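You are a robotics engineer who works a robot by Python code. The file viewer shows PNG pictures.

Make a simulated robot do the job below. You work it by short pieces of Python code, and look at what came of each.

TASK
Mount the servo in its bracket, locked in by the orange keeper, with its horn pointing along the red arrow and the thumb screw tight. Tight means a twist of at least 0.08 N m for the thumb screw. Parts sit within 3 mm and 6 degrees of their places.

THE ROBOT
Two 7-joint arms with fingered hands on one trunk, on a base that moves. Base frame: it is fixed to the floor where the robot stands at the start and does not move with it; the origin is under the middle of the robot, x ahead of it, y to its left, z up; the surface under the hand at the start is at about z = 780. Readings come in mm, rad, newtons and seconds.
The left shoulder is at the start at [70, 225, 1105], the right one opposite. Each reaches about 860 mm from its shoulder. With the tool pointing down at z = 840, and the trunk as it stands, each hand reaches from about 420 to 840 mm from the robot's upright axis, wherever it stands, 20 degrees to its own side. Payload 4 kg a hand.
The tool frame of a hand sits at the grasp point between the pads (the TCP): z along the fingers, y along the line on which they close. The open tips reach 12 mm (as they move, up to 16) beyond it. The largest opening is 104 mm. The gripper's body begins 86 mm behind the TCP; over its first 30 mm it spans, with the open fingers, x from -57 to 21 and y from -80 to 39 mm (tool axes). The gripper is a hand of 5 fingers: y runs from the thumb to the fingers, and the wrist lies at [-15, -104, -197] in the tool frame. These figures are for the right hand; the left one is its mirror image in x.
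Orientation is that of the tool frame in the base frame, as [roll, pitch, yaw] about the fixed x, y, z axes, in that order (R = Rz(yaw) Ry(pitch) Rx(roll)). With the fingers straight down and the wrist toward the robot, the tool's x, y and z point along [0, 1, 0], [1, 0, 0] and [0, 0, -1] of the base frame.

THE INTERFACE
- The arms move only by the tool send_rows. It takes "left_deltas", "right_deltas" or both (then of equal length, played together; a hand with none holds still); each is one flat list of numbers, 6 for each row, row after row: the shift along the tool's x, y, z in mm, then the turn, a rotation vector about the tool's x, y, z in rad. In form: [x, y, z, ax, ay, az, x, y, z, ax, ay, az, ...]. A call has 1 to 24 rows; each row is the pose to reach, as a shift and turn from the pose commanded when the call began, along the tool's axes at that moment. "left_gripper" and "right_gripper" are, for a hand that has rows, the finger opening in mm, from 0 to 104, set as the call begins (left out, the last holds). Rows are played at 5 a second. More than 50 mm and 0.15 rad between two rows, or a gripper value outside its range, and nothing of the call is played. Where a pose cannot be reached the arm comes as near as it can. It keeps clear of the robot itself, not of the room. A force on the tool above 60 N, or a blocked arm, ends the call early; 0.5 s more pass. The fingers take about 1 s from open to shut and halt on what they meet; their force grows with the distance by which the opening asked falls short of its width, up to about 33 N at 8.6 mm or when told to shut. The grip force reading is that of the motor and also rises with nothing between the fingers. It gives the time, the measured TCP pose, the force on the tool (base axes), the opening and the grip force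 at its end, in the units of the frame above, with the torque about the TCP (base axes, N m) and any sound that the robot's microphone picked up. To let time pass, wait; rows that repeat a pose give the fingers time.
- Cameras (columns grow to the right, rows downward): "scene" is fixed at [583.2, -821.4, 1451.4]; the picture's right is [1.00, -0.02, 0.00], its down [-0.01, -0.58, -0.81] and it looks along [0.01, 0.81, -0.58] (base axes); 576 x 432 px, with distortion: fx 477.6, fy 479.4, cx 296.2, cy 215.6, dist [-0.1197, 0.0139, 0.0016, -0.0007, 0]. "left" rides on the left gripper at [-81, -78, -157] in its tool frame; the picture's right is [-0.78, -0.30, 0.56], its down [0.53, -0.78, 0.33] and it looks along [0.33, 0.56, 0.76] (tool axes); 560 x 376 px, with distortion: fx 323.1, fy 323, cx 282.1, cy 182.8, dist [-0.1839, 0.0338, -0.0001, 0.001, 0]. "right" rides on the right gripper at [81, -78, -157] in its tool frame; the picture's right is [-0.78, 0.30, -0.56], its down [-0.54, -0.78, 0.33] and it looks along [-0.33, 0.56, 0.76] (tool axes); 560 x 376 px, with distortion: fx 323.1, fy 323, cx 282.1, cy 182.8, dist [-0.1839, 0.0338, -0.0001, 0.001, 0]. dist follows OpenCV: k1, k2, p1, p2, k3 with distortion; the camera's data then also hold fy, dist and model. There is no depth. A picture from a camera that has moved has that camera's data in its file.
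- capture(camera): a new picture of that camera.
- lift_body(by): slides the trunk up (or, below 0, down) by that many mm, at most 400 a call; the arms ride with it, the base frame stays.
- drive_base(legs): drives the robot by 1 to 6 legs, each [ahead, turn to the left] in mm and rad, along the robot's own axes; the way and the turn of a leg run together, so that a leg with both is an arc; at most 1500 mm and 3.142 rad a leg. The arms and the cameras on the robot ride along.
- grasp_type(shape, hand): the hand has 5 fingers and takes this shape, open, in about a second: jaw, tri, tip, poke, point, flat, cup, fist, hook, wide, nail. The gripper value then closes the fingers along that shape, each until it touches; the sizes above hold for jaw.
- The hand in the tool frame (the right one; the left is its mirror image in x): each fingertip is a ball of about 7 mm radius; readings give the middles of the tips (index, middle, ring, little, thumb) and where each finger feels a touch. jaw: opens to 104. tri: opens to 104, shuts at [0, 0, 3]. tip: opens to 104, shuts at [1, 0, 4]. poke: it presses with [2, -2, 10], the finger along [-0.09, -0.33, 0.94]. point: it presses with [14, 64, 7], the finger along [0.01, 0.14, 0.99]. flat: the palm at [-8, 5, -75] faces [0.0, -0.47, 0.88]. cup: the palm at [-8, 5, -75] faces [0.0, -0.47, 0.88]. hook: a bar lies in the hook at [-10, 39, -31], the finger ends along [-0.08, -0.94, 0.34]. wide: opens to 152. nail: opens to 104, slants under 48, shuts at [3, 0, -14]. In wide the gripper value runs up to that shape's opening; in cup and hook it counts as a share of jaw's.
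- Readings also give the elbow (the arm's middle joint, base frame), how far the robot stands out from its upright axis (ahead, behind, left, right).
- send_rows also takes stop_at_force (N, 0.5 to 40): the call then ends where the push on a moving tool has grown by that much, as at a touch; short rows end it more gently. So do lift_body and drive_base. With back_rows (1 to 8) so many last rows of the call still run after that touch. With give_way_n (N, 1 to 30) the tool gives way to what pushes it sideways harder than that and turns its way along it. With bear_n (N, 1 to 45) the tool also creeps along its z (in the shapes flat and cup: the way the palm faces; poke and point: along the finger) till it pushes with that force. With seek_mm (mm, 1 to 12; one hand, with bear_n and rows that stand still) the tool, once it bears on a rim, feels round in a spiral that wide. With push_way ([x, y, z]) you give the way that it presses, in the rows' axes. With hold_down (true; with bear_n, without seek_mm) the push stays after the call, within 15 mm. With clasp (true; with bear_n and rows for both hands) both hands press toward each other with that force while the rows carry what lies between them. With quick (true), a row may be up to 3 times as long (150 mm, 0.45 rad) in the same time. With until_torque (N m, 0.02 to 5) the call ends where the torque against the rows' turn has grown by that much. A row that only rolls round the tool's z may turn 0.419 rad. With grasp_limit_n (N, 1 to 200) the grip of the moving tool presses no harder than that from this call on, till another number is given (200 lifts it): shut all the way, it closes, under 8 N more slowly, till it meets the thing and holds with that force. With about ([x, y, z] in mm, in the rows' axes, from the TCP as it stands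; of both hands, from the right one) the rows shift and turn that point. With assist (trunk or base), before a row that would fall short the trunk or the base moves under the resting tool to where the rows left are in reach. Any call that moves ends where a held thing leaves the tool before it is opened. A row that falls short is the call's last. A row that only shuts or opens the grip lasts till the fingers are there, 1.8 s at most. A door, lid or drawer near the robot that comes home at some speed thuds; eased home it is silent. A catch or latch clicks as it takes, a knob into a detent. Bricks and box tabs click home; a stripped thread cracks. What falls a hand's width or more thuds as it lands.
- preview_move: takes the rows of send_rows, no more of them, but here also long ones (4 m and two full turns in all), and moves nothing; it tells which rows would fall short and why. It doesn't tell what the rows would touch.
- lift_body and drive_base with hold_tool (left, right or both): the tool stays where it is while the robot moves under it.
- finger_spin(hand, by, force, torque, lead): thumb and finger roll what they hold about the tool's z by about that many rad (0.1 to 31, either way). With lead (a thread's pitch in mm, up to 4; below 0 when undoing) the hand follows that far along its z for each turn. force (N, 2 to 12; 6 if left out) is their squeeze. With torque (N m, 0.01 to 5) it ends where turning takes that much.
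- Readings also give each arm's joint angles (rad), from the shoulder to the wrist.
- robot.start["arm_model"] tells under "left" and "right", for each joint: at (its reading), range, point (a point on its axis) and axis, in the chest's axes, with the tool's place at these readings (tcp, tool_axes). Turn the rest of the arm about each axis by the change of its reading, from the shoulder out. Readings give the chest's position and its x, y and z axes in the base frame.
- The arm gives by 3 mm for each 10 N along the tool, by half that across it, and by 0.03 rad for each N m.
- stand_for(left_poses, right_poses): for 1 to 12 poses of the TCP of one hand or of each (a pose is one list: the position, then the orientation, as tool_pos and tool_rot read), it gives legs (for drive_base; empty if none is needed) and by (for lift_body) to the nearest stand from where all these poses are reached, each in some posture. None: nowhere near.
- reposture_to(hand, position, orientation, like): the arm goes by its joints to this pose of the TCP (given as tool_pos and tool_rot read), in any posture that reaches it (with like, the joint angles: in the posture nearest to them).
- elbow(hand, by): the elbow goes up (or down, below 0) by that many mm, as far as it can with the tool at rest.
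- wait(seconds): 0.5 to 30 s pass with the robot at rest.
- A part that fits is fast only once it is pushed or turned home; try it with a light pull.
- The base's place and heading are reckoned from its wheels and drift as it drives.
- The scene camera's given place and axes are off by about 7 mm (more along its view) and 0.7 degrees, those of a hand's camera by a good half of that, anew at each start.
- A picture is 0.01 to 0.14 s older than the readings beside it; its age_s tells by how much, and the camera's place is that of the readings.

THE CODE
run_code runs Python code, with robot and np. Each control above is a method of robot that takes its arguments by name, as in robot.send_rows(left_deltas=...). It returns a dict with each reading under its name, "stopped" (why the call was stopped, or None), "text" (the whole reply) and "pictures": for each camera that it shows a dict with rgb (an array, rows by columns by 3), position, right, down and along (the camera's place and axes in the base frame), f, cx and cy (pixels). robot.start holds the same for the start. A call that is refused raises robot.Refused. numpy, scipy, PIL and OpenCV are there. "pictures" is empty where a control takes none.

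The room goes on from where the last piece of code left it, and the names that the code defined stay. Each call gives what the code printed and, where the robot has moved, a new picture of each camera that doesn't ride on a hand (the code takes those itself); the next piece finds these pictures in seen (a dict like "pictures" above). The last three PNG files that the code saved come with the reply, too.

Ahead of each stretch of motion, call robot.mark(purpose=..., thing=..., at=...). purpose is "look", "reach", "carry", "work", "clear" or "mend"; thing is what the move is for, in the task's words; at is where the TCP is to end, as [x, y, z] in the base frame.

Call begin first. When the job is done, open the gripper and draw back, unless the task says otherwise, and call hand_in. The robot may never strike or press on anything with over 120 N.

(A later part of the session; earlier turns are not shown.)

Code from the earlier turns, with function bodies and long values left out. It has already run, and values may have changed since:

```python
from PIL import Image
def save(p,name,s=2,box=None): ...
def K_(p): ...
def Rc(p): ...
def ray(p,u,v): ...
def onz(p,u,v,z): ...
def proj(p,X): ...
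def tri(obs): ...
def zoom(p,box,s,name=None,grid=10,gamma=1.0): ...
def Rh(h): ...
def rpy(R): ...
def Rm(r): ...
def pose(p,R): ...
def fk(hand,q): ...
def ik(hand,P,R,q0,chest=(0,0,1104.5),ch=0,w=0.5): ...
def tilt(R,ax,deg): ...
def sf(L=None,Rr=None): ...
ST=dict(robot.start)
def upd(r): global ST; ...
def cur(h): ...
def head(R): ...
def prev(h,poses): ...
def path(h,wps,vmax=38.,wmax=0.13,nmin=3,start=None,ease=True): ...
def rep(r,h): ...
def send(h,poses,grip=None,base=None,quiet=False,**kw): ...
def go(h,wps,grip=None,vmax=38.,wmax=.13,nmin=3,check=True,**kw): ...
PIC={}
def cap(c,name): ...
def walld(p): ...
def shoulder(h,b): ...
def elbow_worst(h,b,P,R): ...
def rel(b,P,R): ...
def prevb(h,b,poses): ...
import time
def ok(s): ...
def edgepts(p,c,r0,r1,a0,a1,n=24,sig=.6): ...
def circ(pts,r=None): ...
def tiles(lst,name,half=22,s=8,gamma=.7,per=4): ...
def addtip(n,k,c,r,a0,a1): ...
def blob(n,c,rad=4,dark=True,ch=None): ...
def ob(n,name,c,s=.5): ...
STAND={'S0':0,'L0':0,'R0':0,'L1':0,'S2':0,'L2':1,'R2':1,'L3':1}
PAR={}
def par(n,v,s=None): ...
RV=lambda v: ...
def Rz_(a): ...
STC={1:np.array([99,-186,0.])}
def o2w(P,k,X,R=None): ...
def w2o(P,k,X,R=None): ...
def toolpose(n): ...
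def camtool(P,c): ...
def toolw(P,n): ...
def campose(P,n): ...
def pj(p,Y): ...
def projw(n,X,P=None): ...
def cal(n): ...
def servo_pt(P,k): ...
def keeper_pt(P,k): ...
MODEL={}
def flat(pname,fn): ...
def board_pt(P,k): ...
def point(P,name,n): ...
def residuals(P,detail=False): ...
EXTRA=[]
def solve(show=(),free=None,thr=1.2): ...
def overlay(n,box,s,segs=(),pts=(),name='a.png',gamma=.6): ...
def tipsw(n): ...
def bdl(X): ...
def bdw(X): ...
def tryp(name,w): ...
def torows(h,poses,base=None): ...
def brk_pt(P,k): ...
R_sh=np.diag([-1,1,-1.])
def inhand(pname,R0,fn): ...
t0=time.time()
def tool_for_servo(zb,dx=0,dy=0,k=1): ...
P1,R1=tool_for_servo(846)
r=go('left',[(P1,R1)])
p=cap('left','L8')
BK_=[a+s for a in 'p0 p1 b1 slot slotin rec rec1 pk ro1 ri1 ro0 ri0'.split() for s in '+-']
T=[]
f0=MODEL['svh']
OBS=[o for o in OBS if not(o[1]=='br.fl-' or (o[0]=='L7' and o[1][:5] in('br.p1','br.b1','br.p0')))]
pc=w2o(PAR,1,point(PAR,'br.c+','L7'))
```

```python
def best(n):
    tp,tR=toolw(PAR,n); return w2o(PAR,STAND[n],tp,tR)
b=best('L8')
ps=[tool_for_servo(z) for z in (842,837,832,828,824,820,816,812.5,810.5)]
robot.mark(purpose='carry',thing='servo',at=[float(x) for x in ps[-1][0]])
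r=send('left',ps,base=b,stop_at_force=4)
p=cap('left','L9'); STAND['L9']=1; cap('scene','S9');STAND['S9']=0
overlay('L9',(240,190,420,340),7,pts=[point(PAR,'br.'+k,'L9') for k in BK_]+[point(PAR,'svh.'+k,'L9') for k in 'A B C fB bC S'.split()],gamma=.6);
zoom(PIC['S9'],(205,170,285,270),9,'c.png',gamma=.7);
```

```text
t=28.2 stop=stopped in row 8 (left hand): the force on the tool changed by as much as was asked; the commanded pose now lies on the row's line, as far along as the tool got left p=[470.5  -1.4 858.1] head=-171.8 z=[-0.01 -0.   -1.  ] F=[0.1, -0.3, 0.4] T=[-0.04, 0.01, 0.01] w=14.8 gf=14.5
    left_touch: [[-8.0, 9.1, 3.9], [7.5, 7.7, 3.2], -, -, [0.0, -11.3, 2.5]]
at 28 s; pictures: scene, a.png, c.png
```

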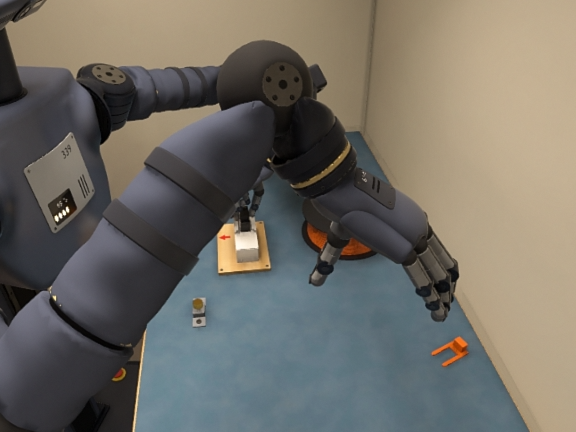

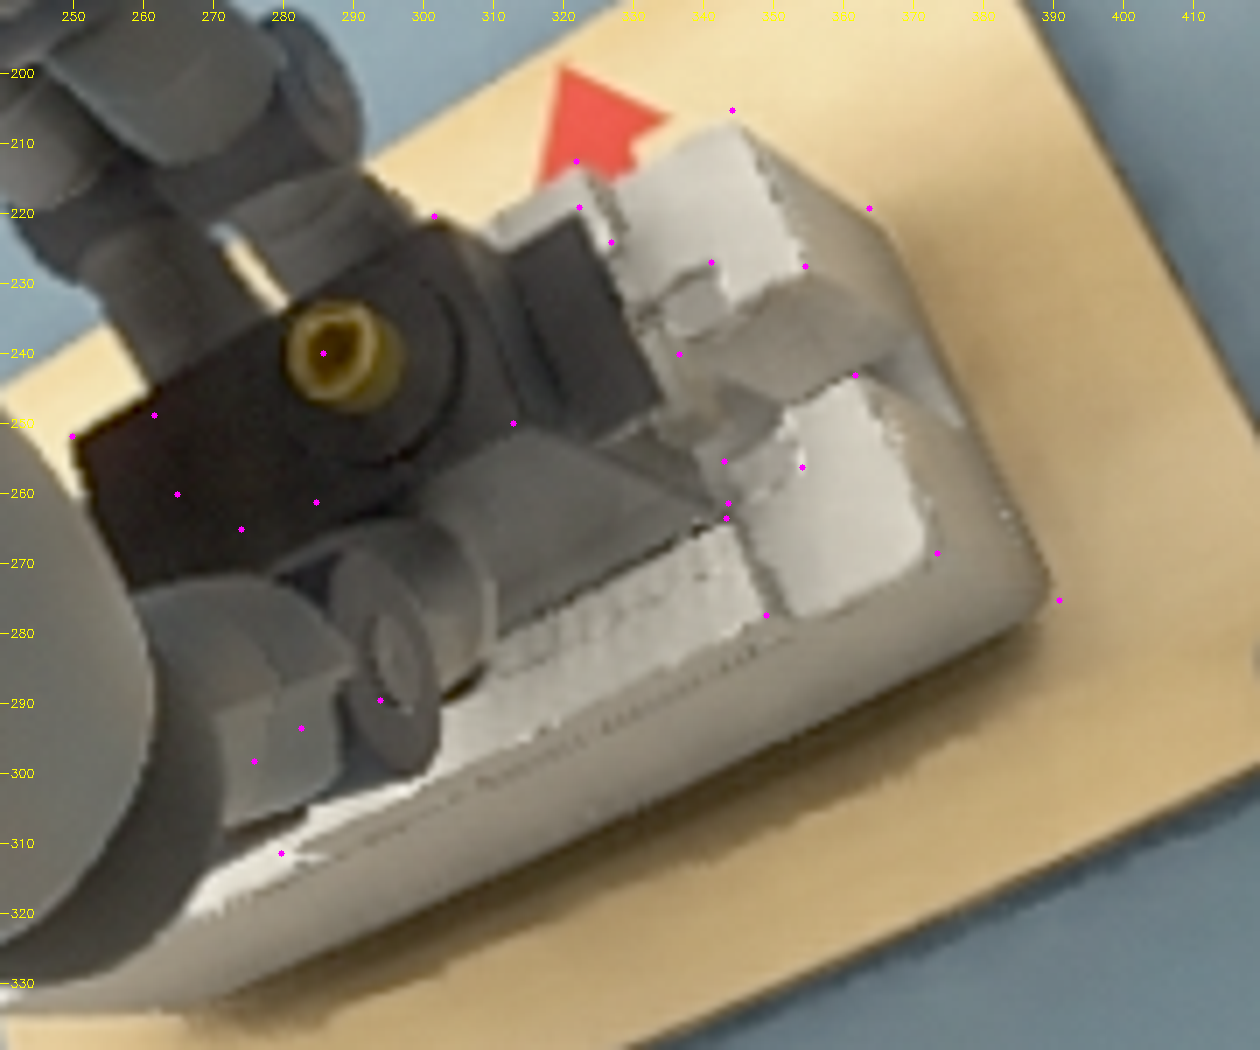

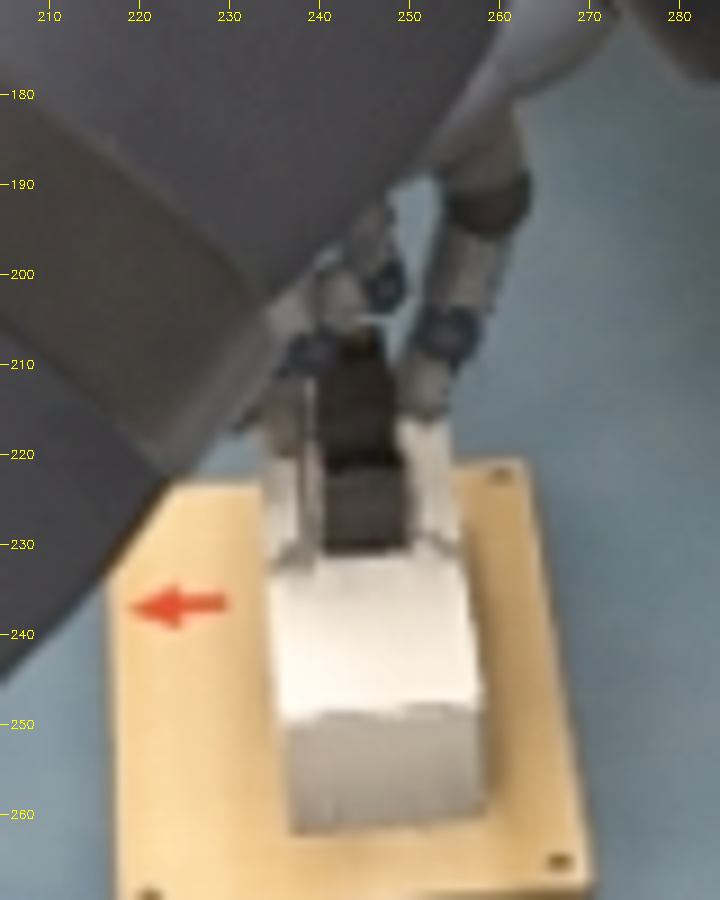

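```python
print(ST['text'][:700])
zoom(PIC['L9'],(305,215,375,280),16,'a.png',gamma=.7)
a=zoom(PIC['S9'],(230,200,262,240),18,gamma=.7);b=zoom(PIC['S8'],(230,200,262,240),18,gamma=.7)
Image.fromarray(np.hstack([a,b])).save('b.png')
for k in ['bA','bB','bC','bD']: print(k,bdl(point(PAR,'svh.'+k,'L9'))-bdl(point(PAR,'br.c+','L9')),projw('L9',point(PAR,'svh.'+k,'L9')),projw('S9',point(PAR,'svh.'+k,'L9')))
for k in ['pk1+','slotin+','rec+','rec-','pk+','pk-']: print(k,projw('L9',point(PAR,'br.'+k,'L9')),projw('S9',point(PAR,'br.'+k,'L9')))
```

```text
time_s: 28.2
left_tool_pos: [470.5, -1.4, 858.1]
left_tool_rot: [3.133, -0.002, -1.428]
left_contact_force: [0.1, -0.3, 0.4]
left_torque: [-0.04, 0.01, 0.01]
left_gripper_width: 14.8
left_gripper_force: 14.5
left_shape: tri
left_fingertips: [[-7.9, 12.5, 4.2], [7.7, 13.1, 3.0], [24.5, -4.1, -65.4], [36.8, -4.9, -70.2], [0.0, -16.7, 1.8]]
left_touch: [[-8.0, 9.1, 3.9], [7.5, 7.7, 3.2], -, -, [0.0, -11.3, 2.5]]
left_joint angles: [1.108, 1.1, -1.201, 2.044, 2.004, -1.803, -1.796]
left_elbow: [422.9, 268.6, 1042.6]
right_tool_pos: [654.5, -488.3, 1113.5]
right_tool_rot: [3.14, 0.002, 1.365]
right_contact_force: [0.0, 0.2, -0.2]
right_torque: [-0.04, -0.02, -0.01]
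right_gripper_width: 104.0
righ
bA [ -9.55 -19.78  -3.41] [[286.19 262.23]] [[240.48 231.93]]
bB [-9.65 19.17 -3.45] [[332.68 235.84]] [[239.43 221.16]]
bC [ 9.16 19.22 -3.49] [[343.48 261.37]] [[247.97 220.46]]
bD [  9.27 -19.73  -3.45] [[294.36 287.18]] [[249.29 231.19]]
pk1+ [[345.93 262.39]] [[248.58 219.92]]
slotin+ [[342.95 255.33]] [[246.32 220.11]]
rec+ [[282.54 293.48]] [[250.13 232.19]]
rec- [[273.97 265.14]] [[240.1  233.03]]
pk+ [[293.74 289.5 ]] [[249.94 231.26]]
pk- [[284.66 261.28]] [[239.99 232.09]]
at 28 s; pictures: a.png, b.png
```

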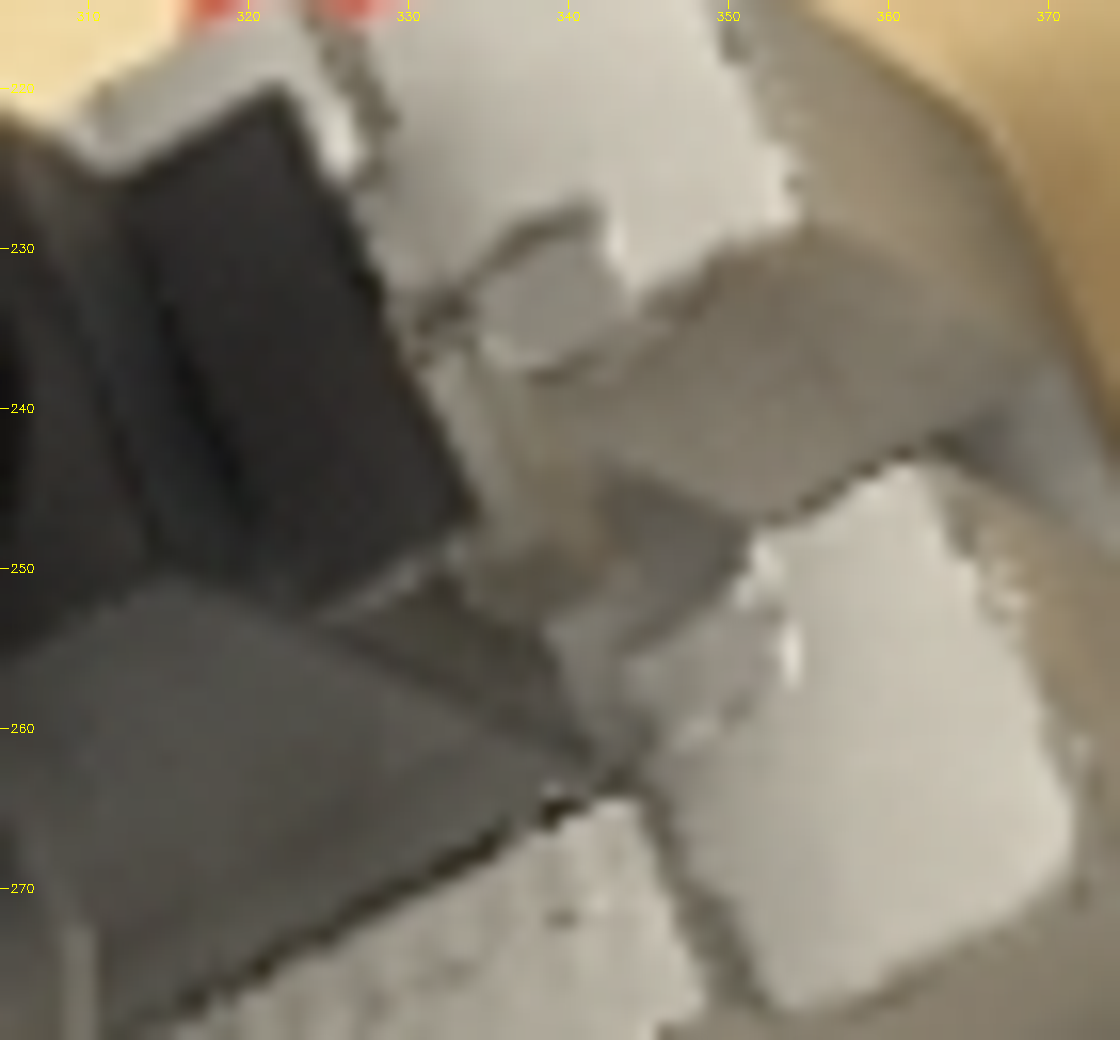

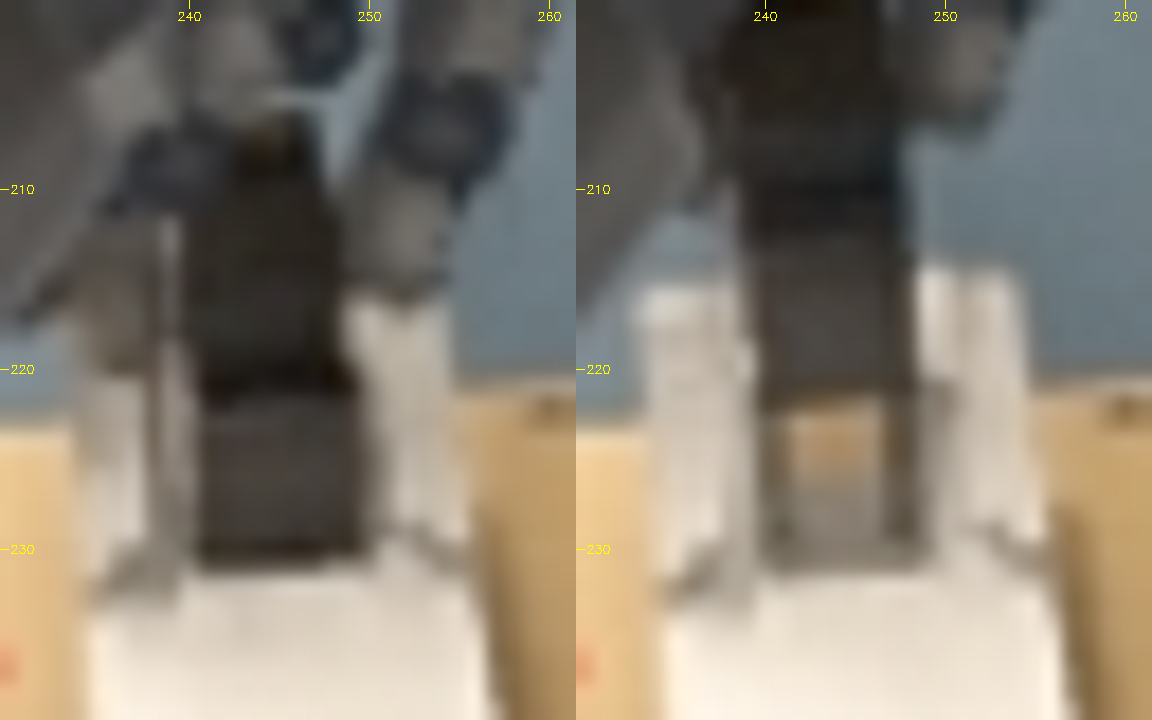

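```python
p0,R0=cur('left'); ey=Rz_(PAR['bd'][2]-PAR['st1'][2])@[0,1,0]
ps=[(p0+ey*1.3+[0,0,dz],R0) for dz in (0.3,-1.5,-4,-7,-10,-12.5)]
robot.mark(purpose='carry',thing='servo',at=[float(x) for x in ps[-1][0]])
r=send('left',ps,stop_at_force=4)
p=cap('left','L10'); STAND['L10']=1; cap('scene','S10');STAND['S10']=0
overlay('L10',(220,180,400,330),7,pts=[point(PAR,'br.'+k,'L10') for k in BK_]+[point(PAR,'svh.'+k,'L10') for k in 'A B C fB bC S'.split()],gamma=.6);
```

```text
t=29.8 stop=None left p=[470.1  -0.3 844.2] head=-171.8 z=[-0. -0. -1.] F=[-0.3, -0.2, 1.9] T=[-0.02, -0.01, -0.03] w=14.8 gf=14.2
    left_touch: [[-8.5, 8.8, 4.7], [7.7, 8.2, 4.0], -, -, [0.0, -12.1, 4.3]]
at 30 s; pictures: scene, a.png
```

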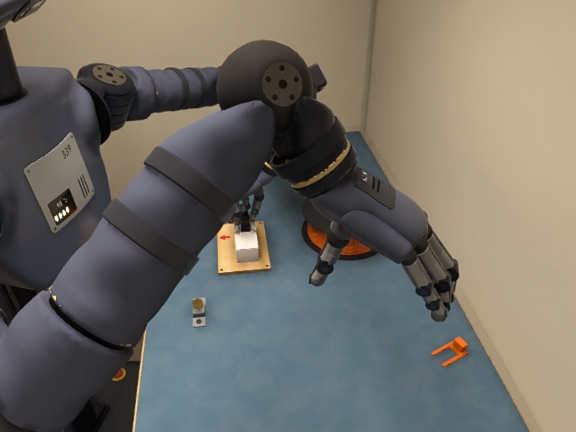

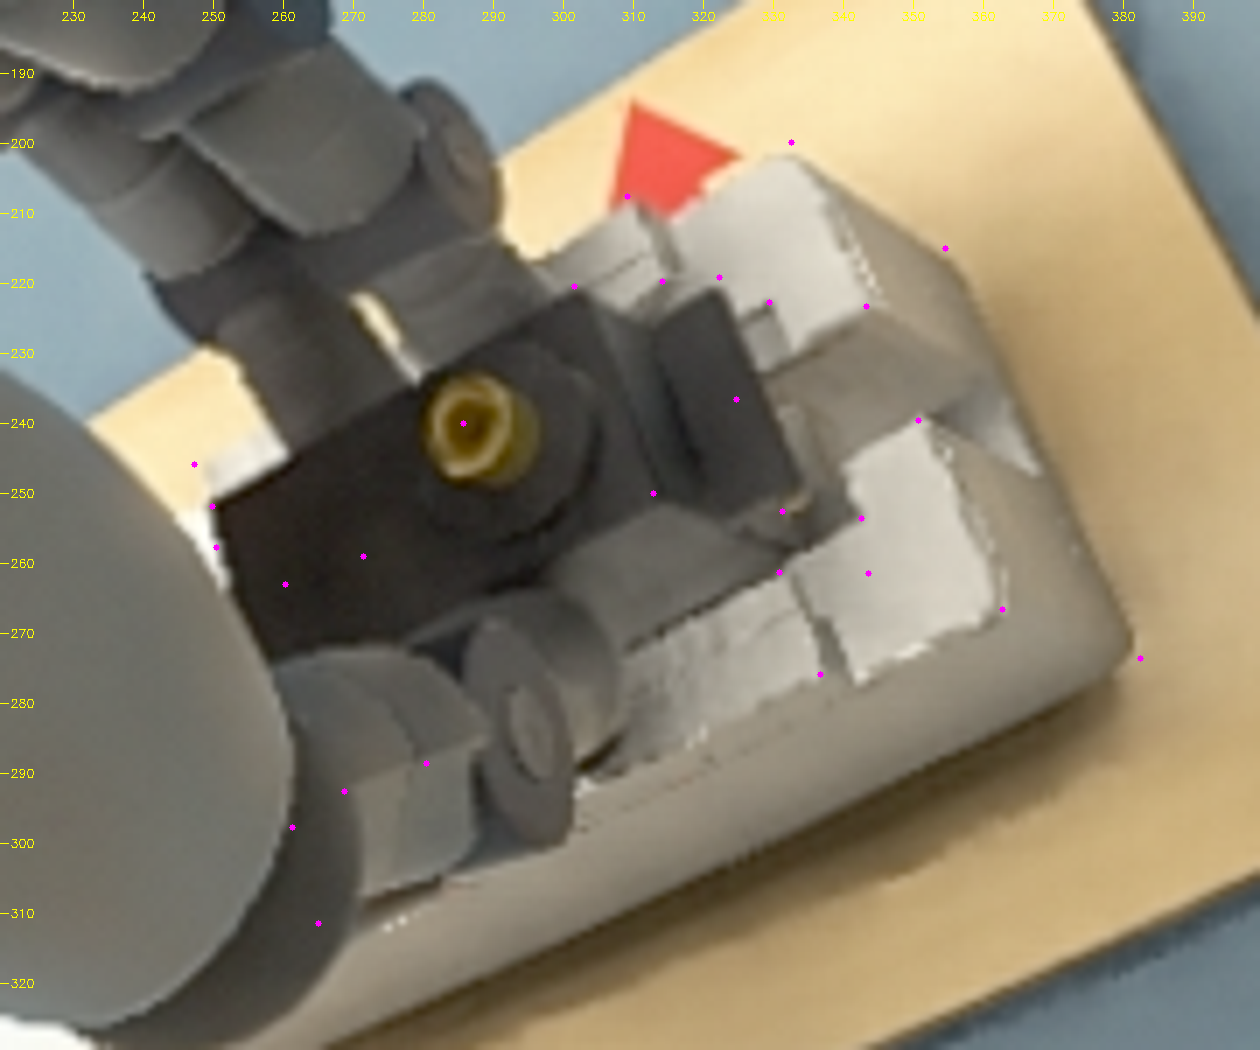

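```python
p0,R0=cur('left')
robot.mark(purpose='clear',thing='servo',at=[float(x) for x in p0+[0,0,22]])
r=send('left',[(p0+[0,0,dz],R0) for dz in (0.7,1.5,4,12,19,22)],grip=34)
p=cap('left','L11'); STAND['L11']=1; cap('scene','S11');STAND['S11']=0
def seat_pt(P,k,n):
    d=P['svs']; c=point(P,'br.c+',n); Z=Rz_(P['bd'][2])
    return c+Z@(d[:3]+RV(d[3:])@Rz_(np.pi/2)@(servo_pt(P,k)-[0,0,P['svd'][3]]))
MODEL['svs']=seat_pt; par('svs',np.zeros(6),[1,1,5,.02,.02,.02])
overlay('L11',(240,190,420,340),7,pts=[point(PAR,'svs.'+k,'L11') for k in 'A B C D fB fC S'.split()],gamma=.6);
zoom(PIC['S11'],(220,195,270,255),14,'b.png',gamma=.7);
```

```text
t=32.4 stop=None left p=[469.6   0.9 865.4] head=-171.8 z=[-0. -0. -1.] F=[0.2, 0.0, -0.6] T=[-0.02, 0.0, 0.03] w=33.8 gf=0.0
at 32 s; pictures: scene, a.png, b.png
```

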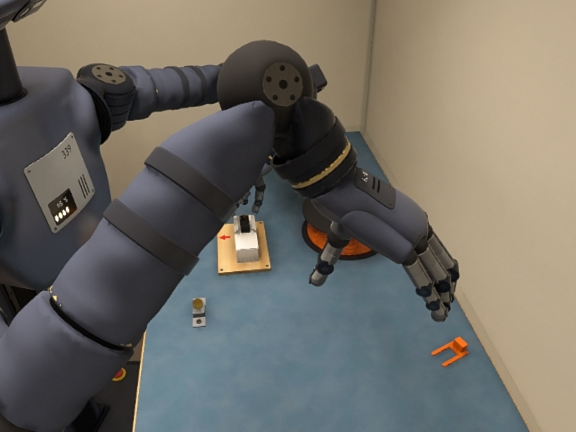

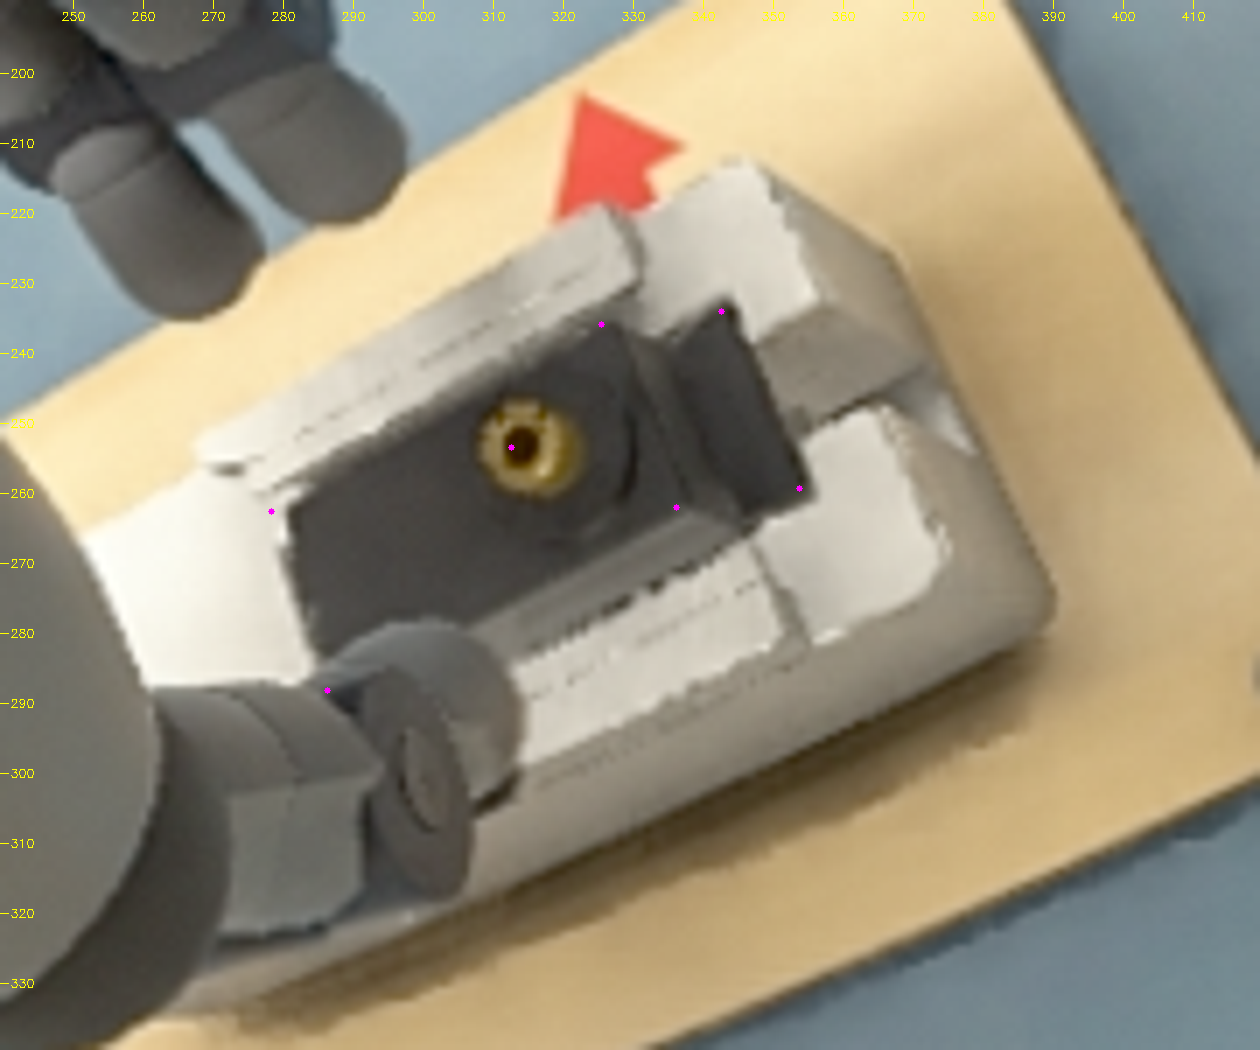

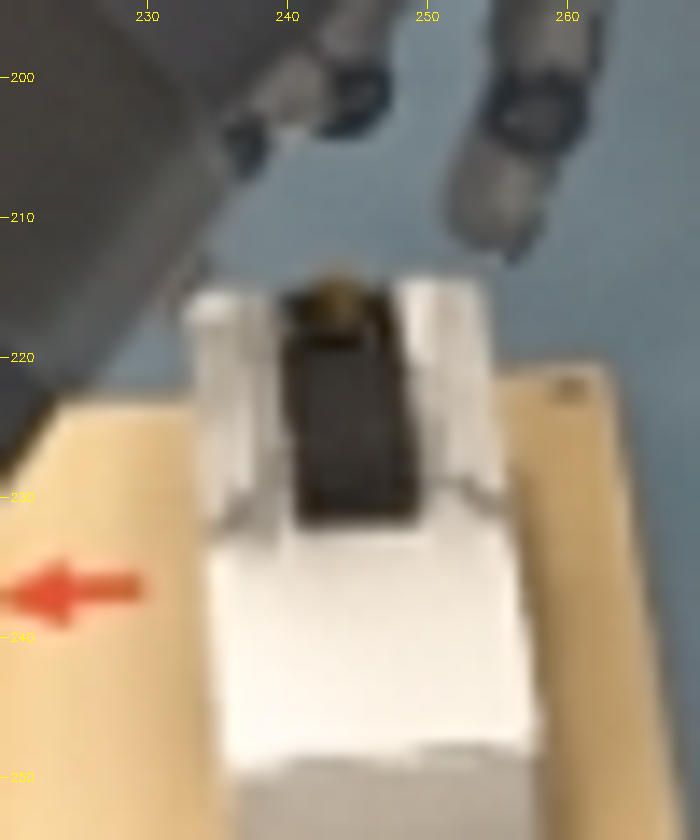

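```python
for k,c in dict(A=(280.3,262.3),fB=(344,232.7),fC=(355.7,260),S=(313.8,253.3)).items(): ob('L11','svs.'+k,c,.6)
for name,c,rad in [('b1',None,4.8),('b2',None,5.8),('b3',None,4.8)]:
    c=projw('L11',point(PAR,'bd.'+name,'L11'))[0]
    if c[1]<368: x=blob('L11',c,rad); print(name,c,x); ob('L11','bd.'+name,x,.35)
ob('S11','svs.S',(243.7,215.3),.7)
zt=PAR['zt'][0]
def kpl(X): return Rz_(-PAR['kp'][2])@(np.array(X)-[PAR['kp'][0],PAR['kp'][1],zt])
for n,pts in {'R2':[(78.7,124),(91.3,123.7),(72.6,112.3),(94.3,112),(74.7,141),(79.8,141),(92.7,140),(98,140)],'L2':[(464.7,83),(462.3,93.5),(448,94.5)],'S0':[(448.7,346),(456.3,354),(468.3,352)]}.items():
    print(n,[kpl(onz(cal(n),u,v,zt+3.5)).round(1).tolist() for u,v in pts])
KPo=w2o(PAR,1,np.r_[PAR['kp'][:2],zt+15]); kh=np.degrees(PAR['kp'][2]-PAR['st1'][2]); print(KPo,kh)
cS=cal('S0'); HNo=w2o(PAR,1,onz(cS,210.3,165.8,zt+10)); print(HNo,w2o(PAR,1,onz(cS,225,166.7,zt+4)))
SCo=w2o(PAR,1,PAR['scr']); print(SCo)
def bo(x,y,z,k=1): return w2o(PAR,k,bdw([PAR['brd'][0]+x,y,PAR['brd'][2]+z]))
for th in (20,25,30,35):
    b=(99,-185.7,np.radians(th))
    for t in (0,12):
        R1=tilt(Rh(kh+90),'y',t);R2=tilt(Rh(188),'y',t)
        print(th,t,'K2',prevb('right',b,[(KPo+[0,0,60],R1),(KPo,R1),(KPo+[-20,0,100],R1),((650,-180,900),tilt(Rh(-120),'y',t)),(bo(0,-60,60),R2),(bo(0,-60,16),R2),(bo(0,-10,16),R2)]))
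    print(th,'K1',prevb('right',b,[(KPo+[0,0,60],Rh(kh+180)),(KPo,Rh(kh+180)),(KPo+[-20,0,100],Rh(kh+180)),(bo(0,-60,60),Rh(-82)),(bo(0,-60,16),Rh(-82)),(bo(0,-10,16),Rh(-82))]))
```

```text
b1 [366.05 179.04] [367.1  179.02]
b2 [422.68 286.33] [423.54 286.13]
b3 [254.74 360.1 ] [255.87 359.53]
R2 [[14.3, -9.4, 3.5], [14.3, 10.0, 3.5], [-6.7, -17.4, 3.5], [-6.9, 16.4, 3.5], [43.2, -17.4, 3.5], [43.6, -9.9, 3.5], [42.8, 9.6, 3.5], [43.2, 17.7, 3.5]]
L2 [[13.4, 8.3, 3.5], [15.4, -11.5, 3.5], [-6.1, -17.5, 3.5]]
S0 [[13.5, -10.3, 3.5], [14.0, 9.6, 3.5], [-7.7, 17.2, 3.5]]
[ 865.69 -301.97  795.4 ] 208.31030951848658
[351.42 314.02 790.4 ] [390.98 319.41 784.4 ]
[ 399.44 -216.39  807.2 ]
20 0 K2 every row is in reach
20 12 K2 every row is in reach
20 K1 every row is in reach
25 0 K2 every row is in reach
25 12 K2 every row is in reach
25 K1 every row is in reach
30 0 K2 every row is in reach
30 12 K2 every row is in reach
30 K1 every row is in reach
35 0 K2 every row is in reach
35 12 K2 every row is in reach
35 K1 every row is in reach
at 32 s; pictures: scene
```

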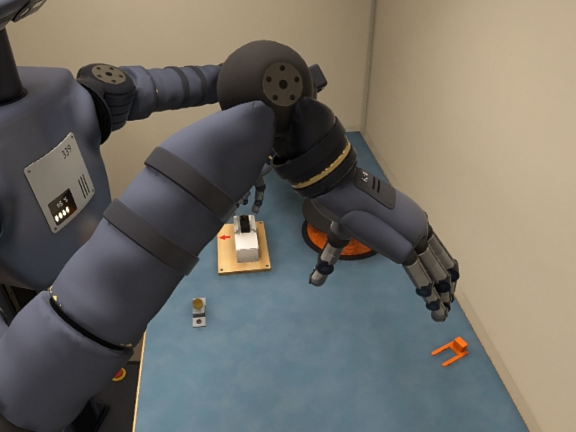

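```python
a=zoom(PIC['S0'],(340,60,400,160),7,gamma=1); b=zoom(PIC['L4'],(0,50,160,150),7); 
Image.fromarray(np.hstack([a,b])).save('a.png')
a=zoom(PIC['L0'],(0,140,160,240),7); Image.fromarray(a).save('b.png')
zoom(PIC['R2'],(0,40,260,180),5,'c.png',grid=20)
print('edge',[onz(cal('R2'),u,v,zt).round() for u,v in[(0,66),(100,97),(213,134)]])
```

```text
edge [array([ 898., -134.,  780.]), array([ 922., -300.,  780.]), array([ 951., -505.,  780.])]
at 32 s; pictures: a.png, b.png, c.png
```

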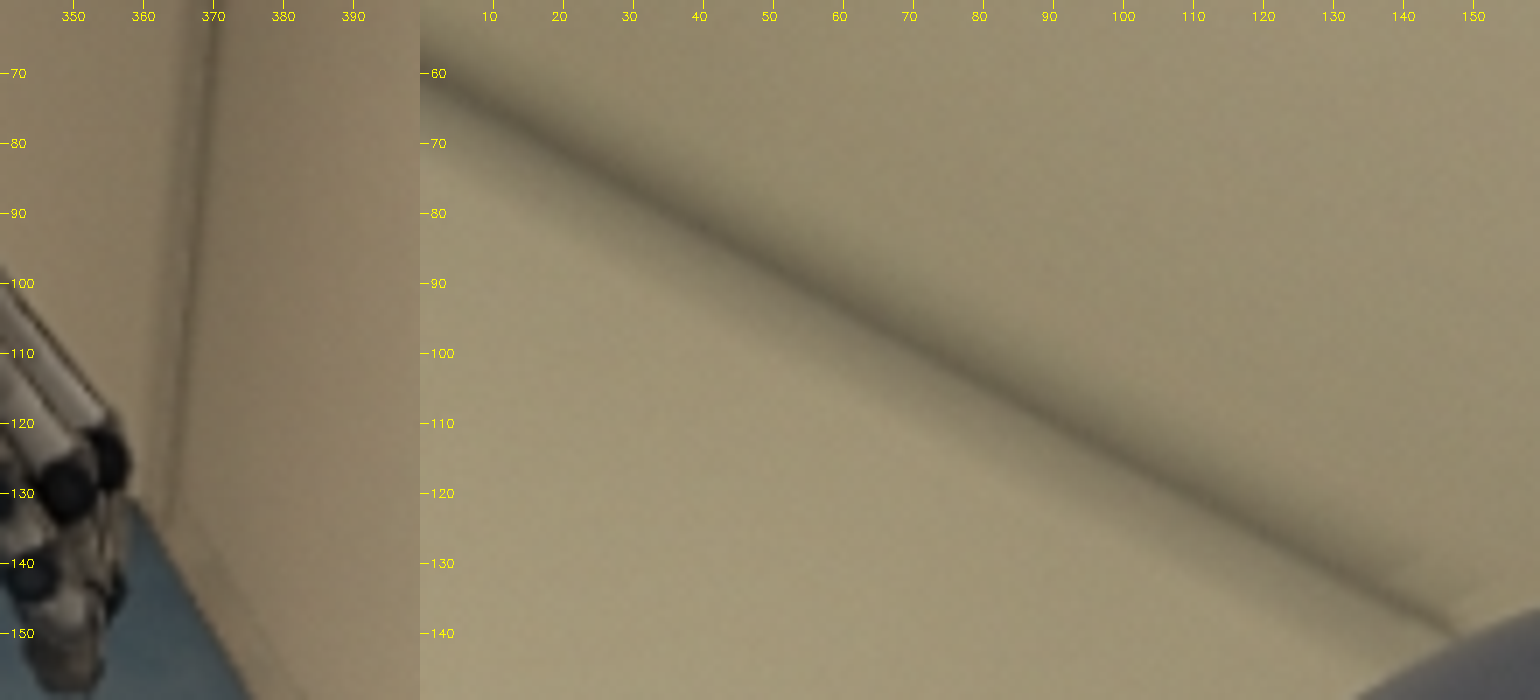

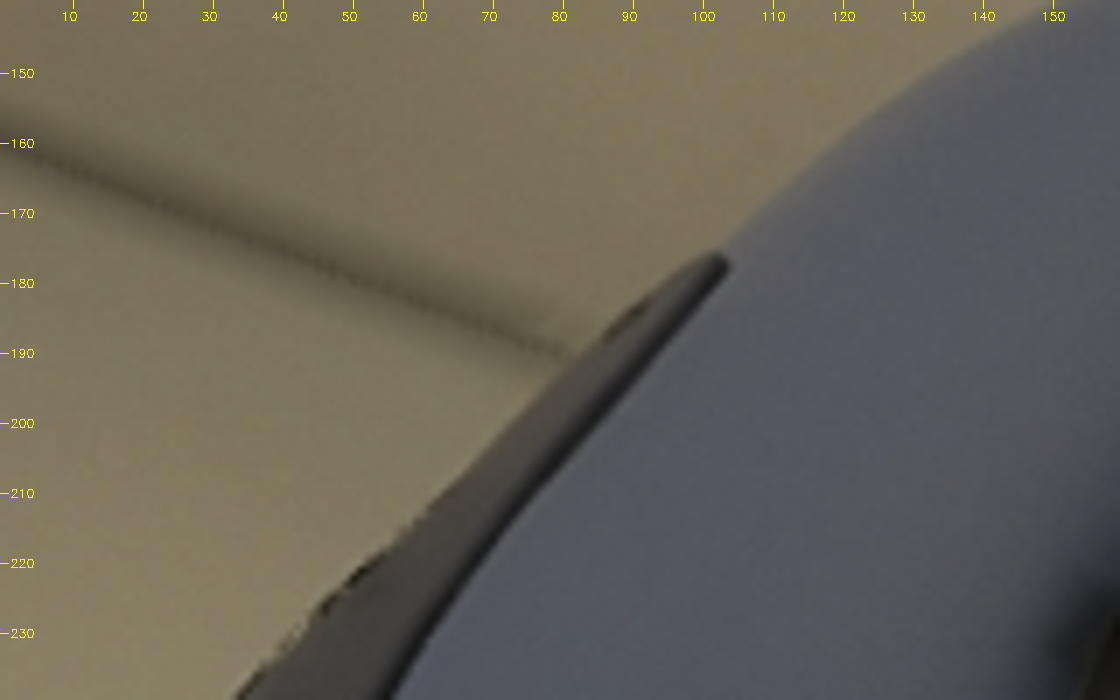

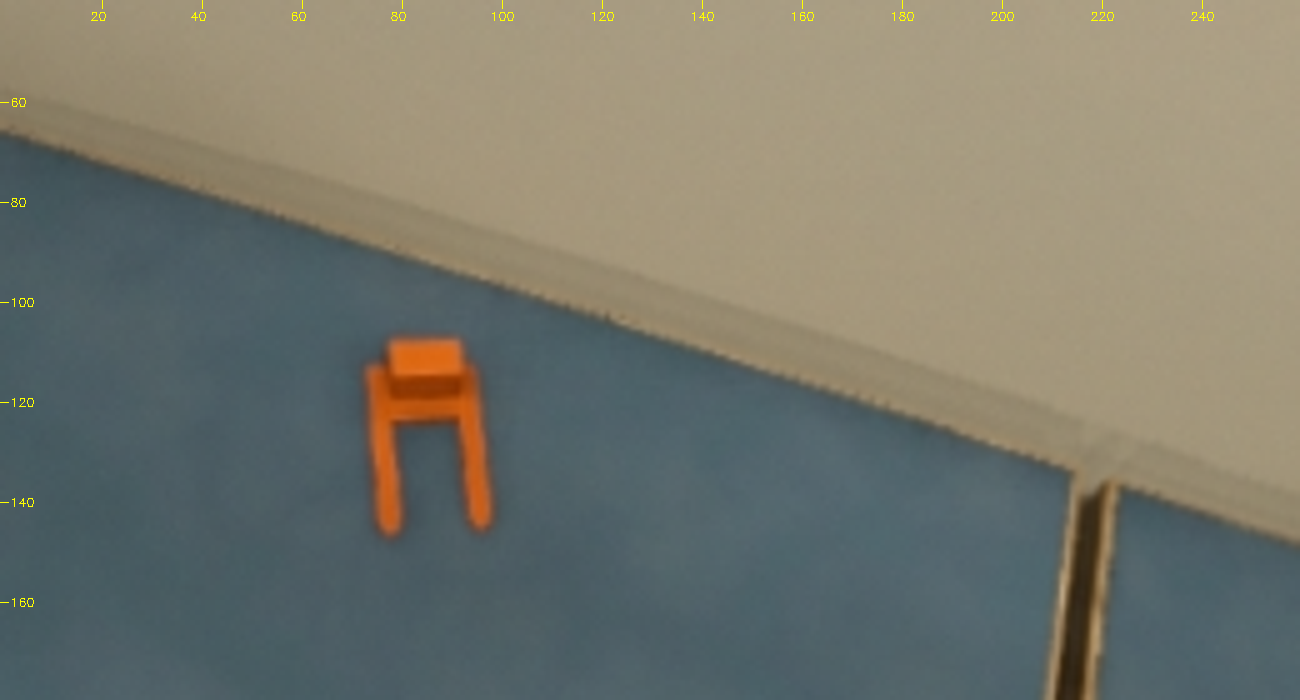

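```python
A=[];bb=[]
for n,u,v in [('S0',368.5,80),('L4',70,100),('L0',40,175)]:
    c=cal(n);d=ray(c,u,v)[:2];d/=np.linalg.norm(d);nn=np.array([-d[1],d[0]]);A.append(nn);bb.append(nn@c['position'][:2])
cor=np.linalg.lstsq(np.array(A),np.array(bb),rcond=None)[0]; print('room corner',cor,'beyond table edge',(cor-[898,-134])@[np.cos(.1444),np.sin(.1444)])
robot.mark(purpose='clear',thing='servo',at=[600,10,935])
r=go('left',[((480,3,895),Rh(-160)),((540,10,930),Rh(-90)),((600,10,935),Rh(-15))],wmax=.138)
robot.mark(purpose='reach',thing='orange keeper',at=[866,-302,797])
r=upd(robot.drive_base(legs=[[0,float(np.radians(30)+0.206)]]))
print(r['text'])
STC[2]=np.array([99,-186,0.]); par('st2',PAR['st1'],[5,5,.02])
for c,n in [('left','L12'),('right','R12')]: save(cap(c,n),n+'.png'); STAND[n]=2
cap('scene','S12');STAND['S12']=0
```

```text
room corner [819.6  612.13] beyond table edge 29.778678295713625
t=37.0 stop=None left p=[601.8  10.7 933.6] head=-14.9 z=[ 0. -0. -1.] F=[0.8, 1.0, 0.2] T=[-0.02, 0.02, -0.02] w=33.8 gf=0.1
time_s: 39.5
left_tool_pos: [329.7, 300.5, 934.4]
left_tool_rot: [-3.14, 0.002, 2.07]
left_contact_force: [0.0, 0.7, -0.4]
left_torque: [-0.04, -0.01, -0.01]
left_gripper_width: 33.8
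left_gripper_force: 0.1
left_shape: tri
left_fingertips: [[-9.6, 24.1, 3.4], [8.7, 23.7, 3.8], [24.8, -6.8, -56.2], [35.9, -8.8, -60.7], [-0.6, -24.2, 2.8]]
left_joint angles: [1.094, 1.388, -0.995, 2.321, 1.089, -1.285, 0.899]
left_elbow: [-65.3, 351.8, 1088.6]
right_tool_pos: [711.1, -24.6, 1113.5]
right_tool_rot: [3.141, 0.001, 2.122]
right_contact_force: [-0.4, -0.7, -0.3]
right_torque: [0.01, 0.02, 0.05]
right_gripper_width: 104.0
right_gripper_force: 0.0
right_shape: jaw
right_fingertips: [[6.0, 57.7, 3.3], [-11.5, 58.7, 3.7], [-28.2, 59.0, -0.9], [-43.3, 56.5, -18.5], [-0.5, -58.7, 2.9]]
right_joint angles: [1.614, 0.621, -1.009, 1.6, -2.051, 1.747, -2.344]
right_elbow: [606.2, -352.1, 1139.5]
trunk travel left (down, up): [-611.0, 329.0]
robot x, y, heading: [101.0, -187.5, 0.557]
stands out: [682.0, 270.0, 618.0, 484.0]
chest position: [100.3, -186.2, 1115.8]
chest axes: [[0.8518, 0.5239, -0.0003], [-0.5239, 0.8518, 0.0003], [0.0004, -0.0001, 1.0]]
stops so far: 1
at 39 s; pictures: scene, L12.png, R12.png
```

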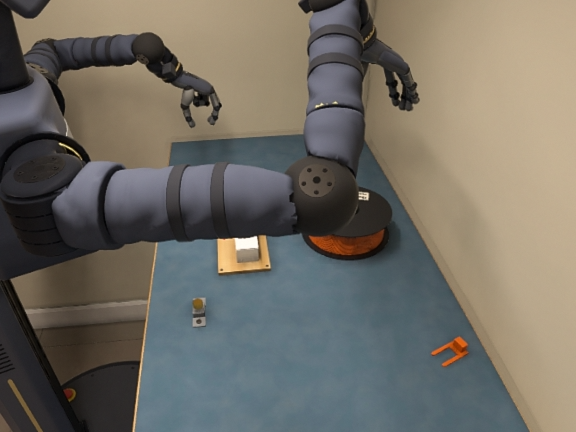

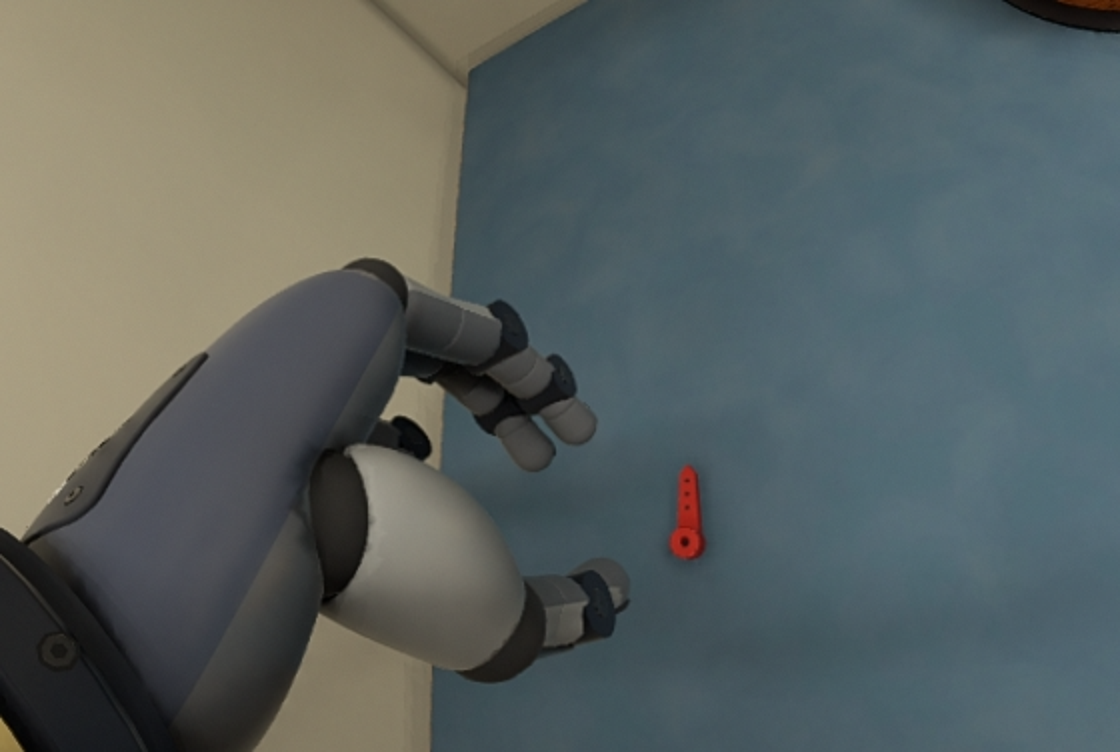

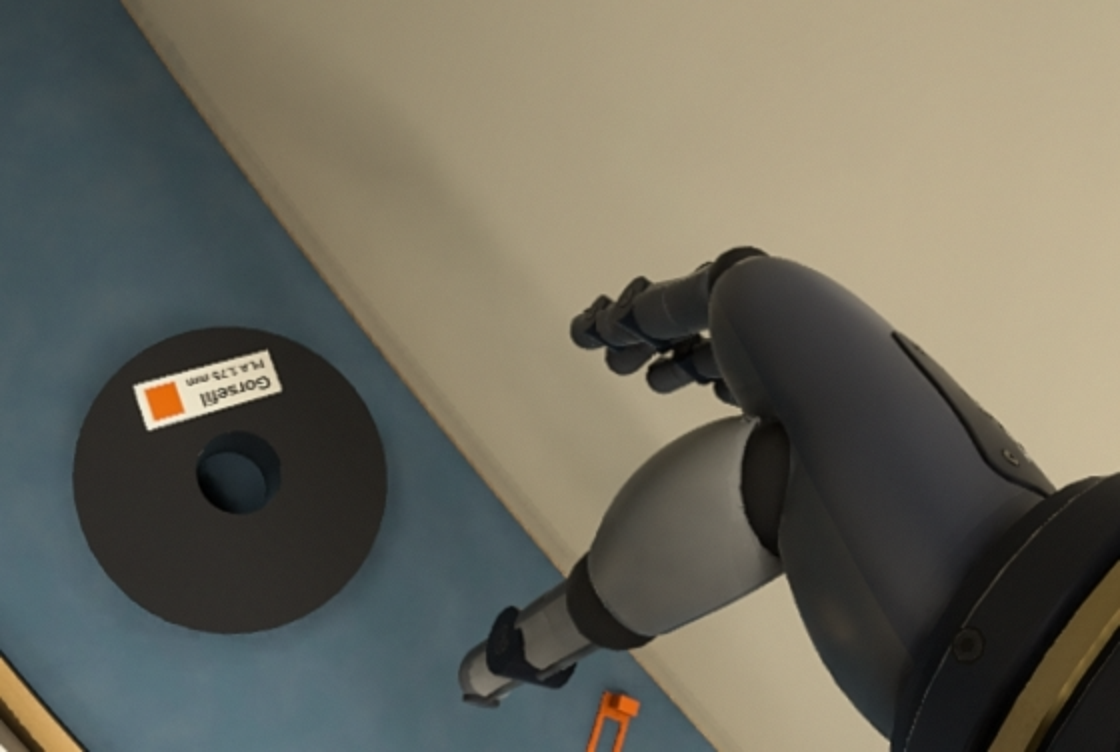

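```python
zoom(PIC['R12'],(55,165,155,225),12,'a.png')
a=zoom(PIC['R12'],(285,336,330,376),16); b=zoom(PIC['L12'],(320,225,365,285),16*40/60)
Image.fromarray(np.hstack([a[:639],b[:639]])).save('b.png')
print([projw('R12',PAR[k]) for k in ['q1','q2','q3','q4']],[projw('R12',point(PAR,'kp.'+k,'R12')) for k in ['BR','BL','FR','FL']])
```

```text
[array([[146.28, 184.68]]), array([[153.62, 205.24]]), array([[ 85.79, 224.39]]), array([[ 78.56, 201.41]])] [array([[316.09, 358.56]]), array([[324.71, 362.66]]), array([[313.82, 365.93]]), array([[322.56, 369.92]])]
at 39 s; pictures: a.png, b.png
```

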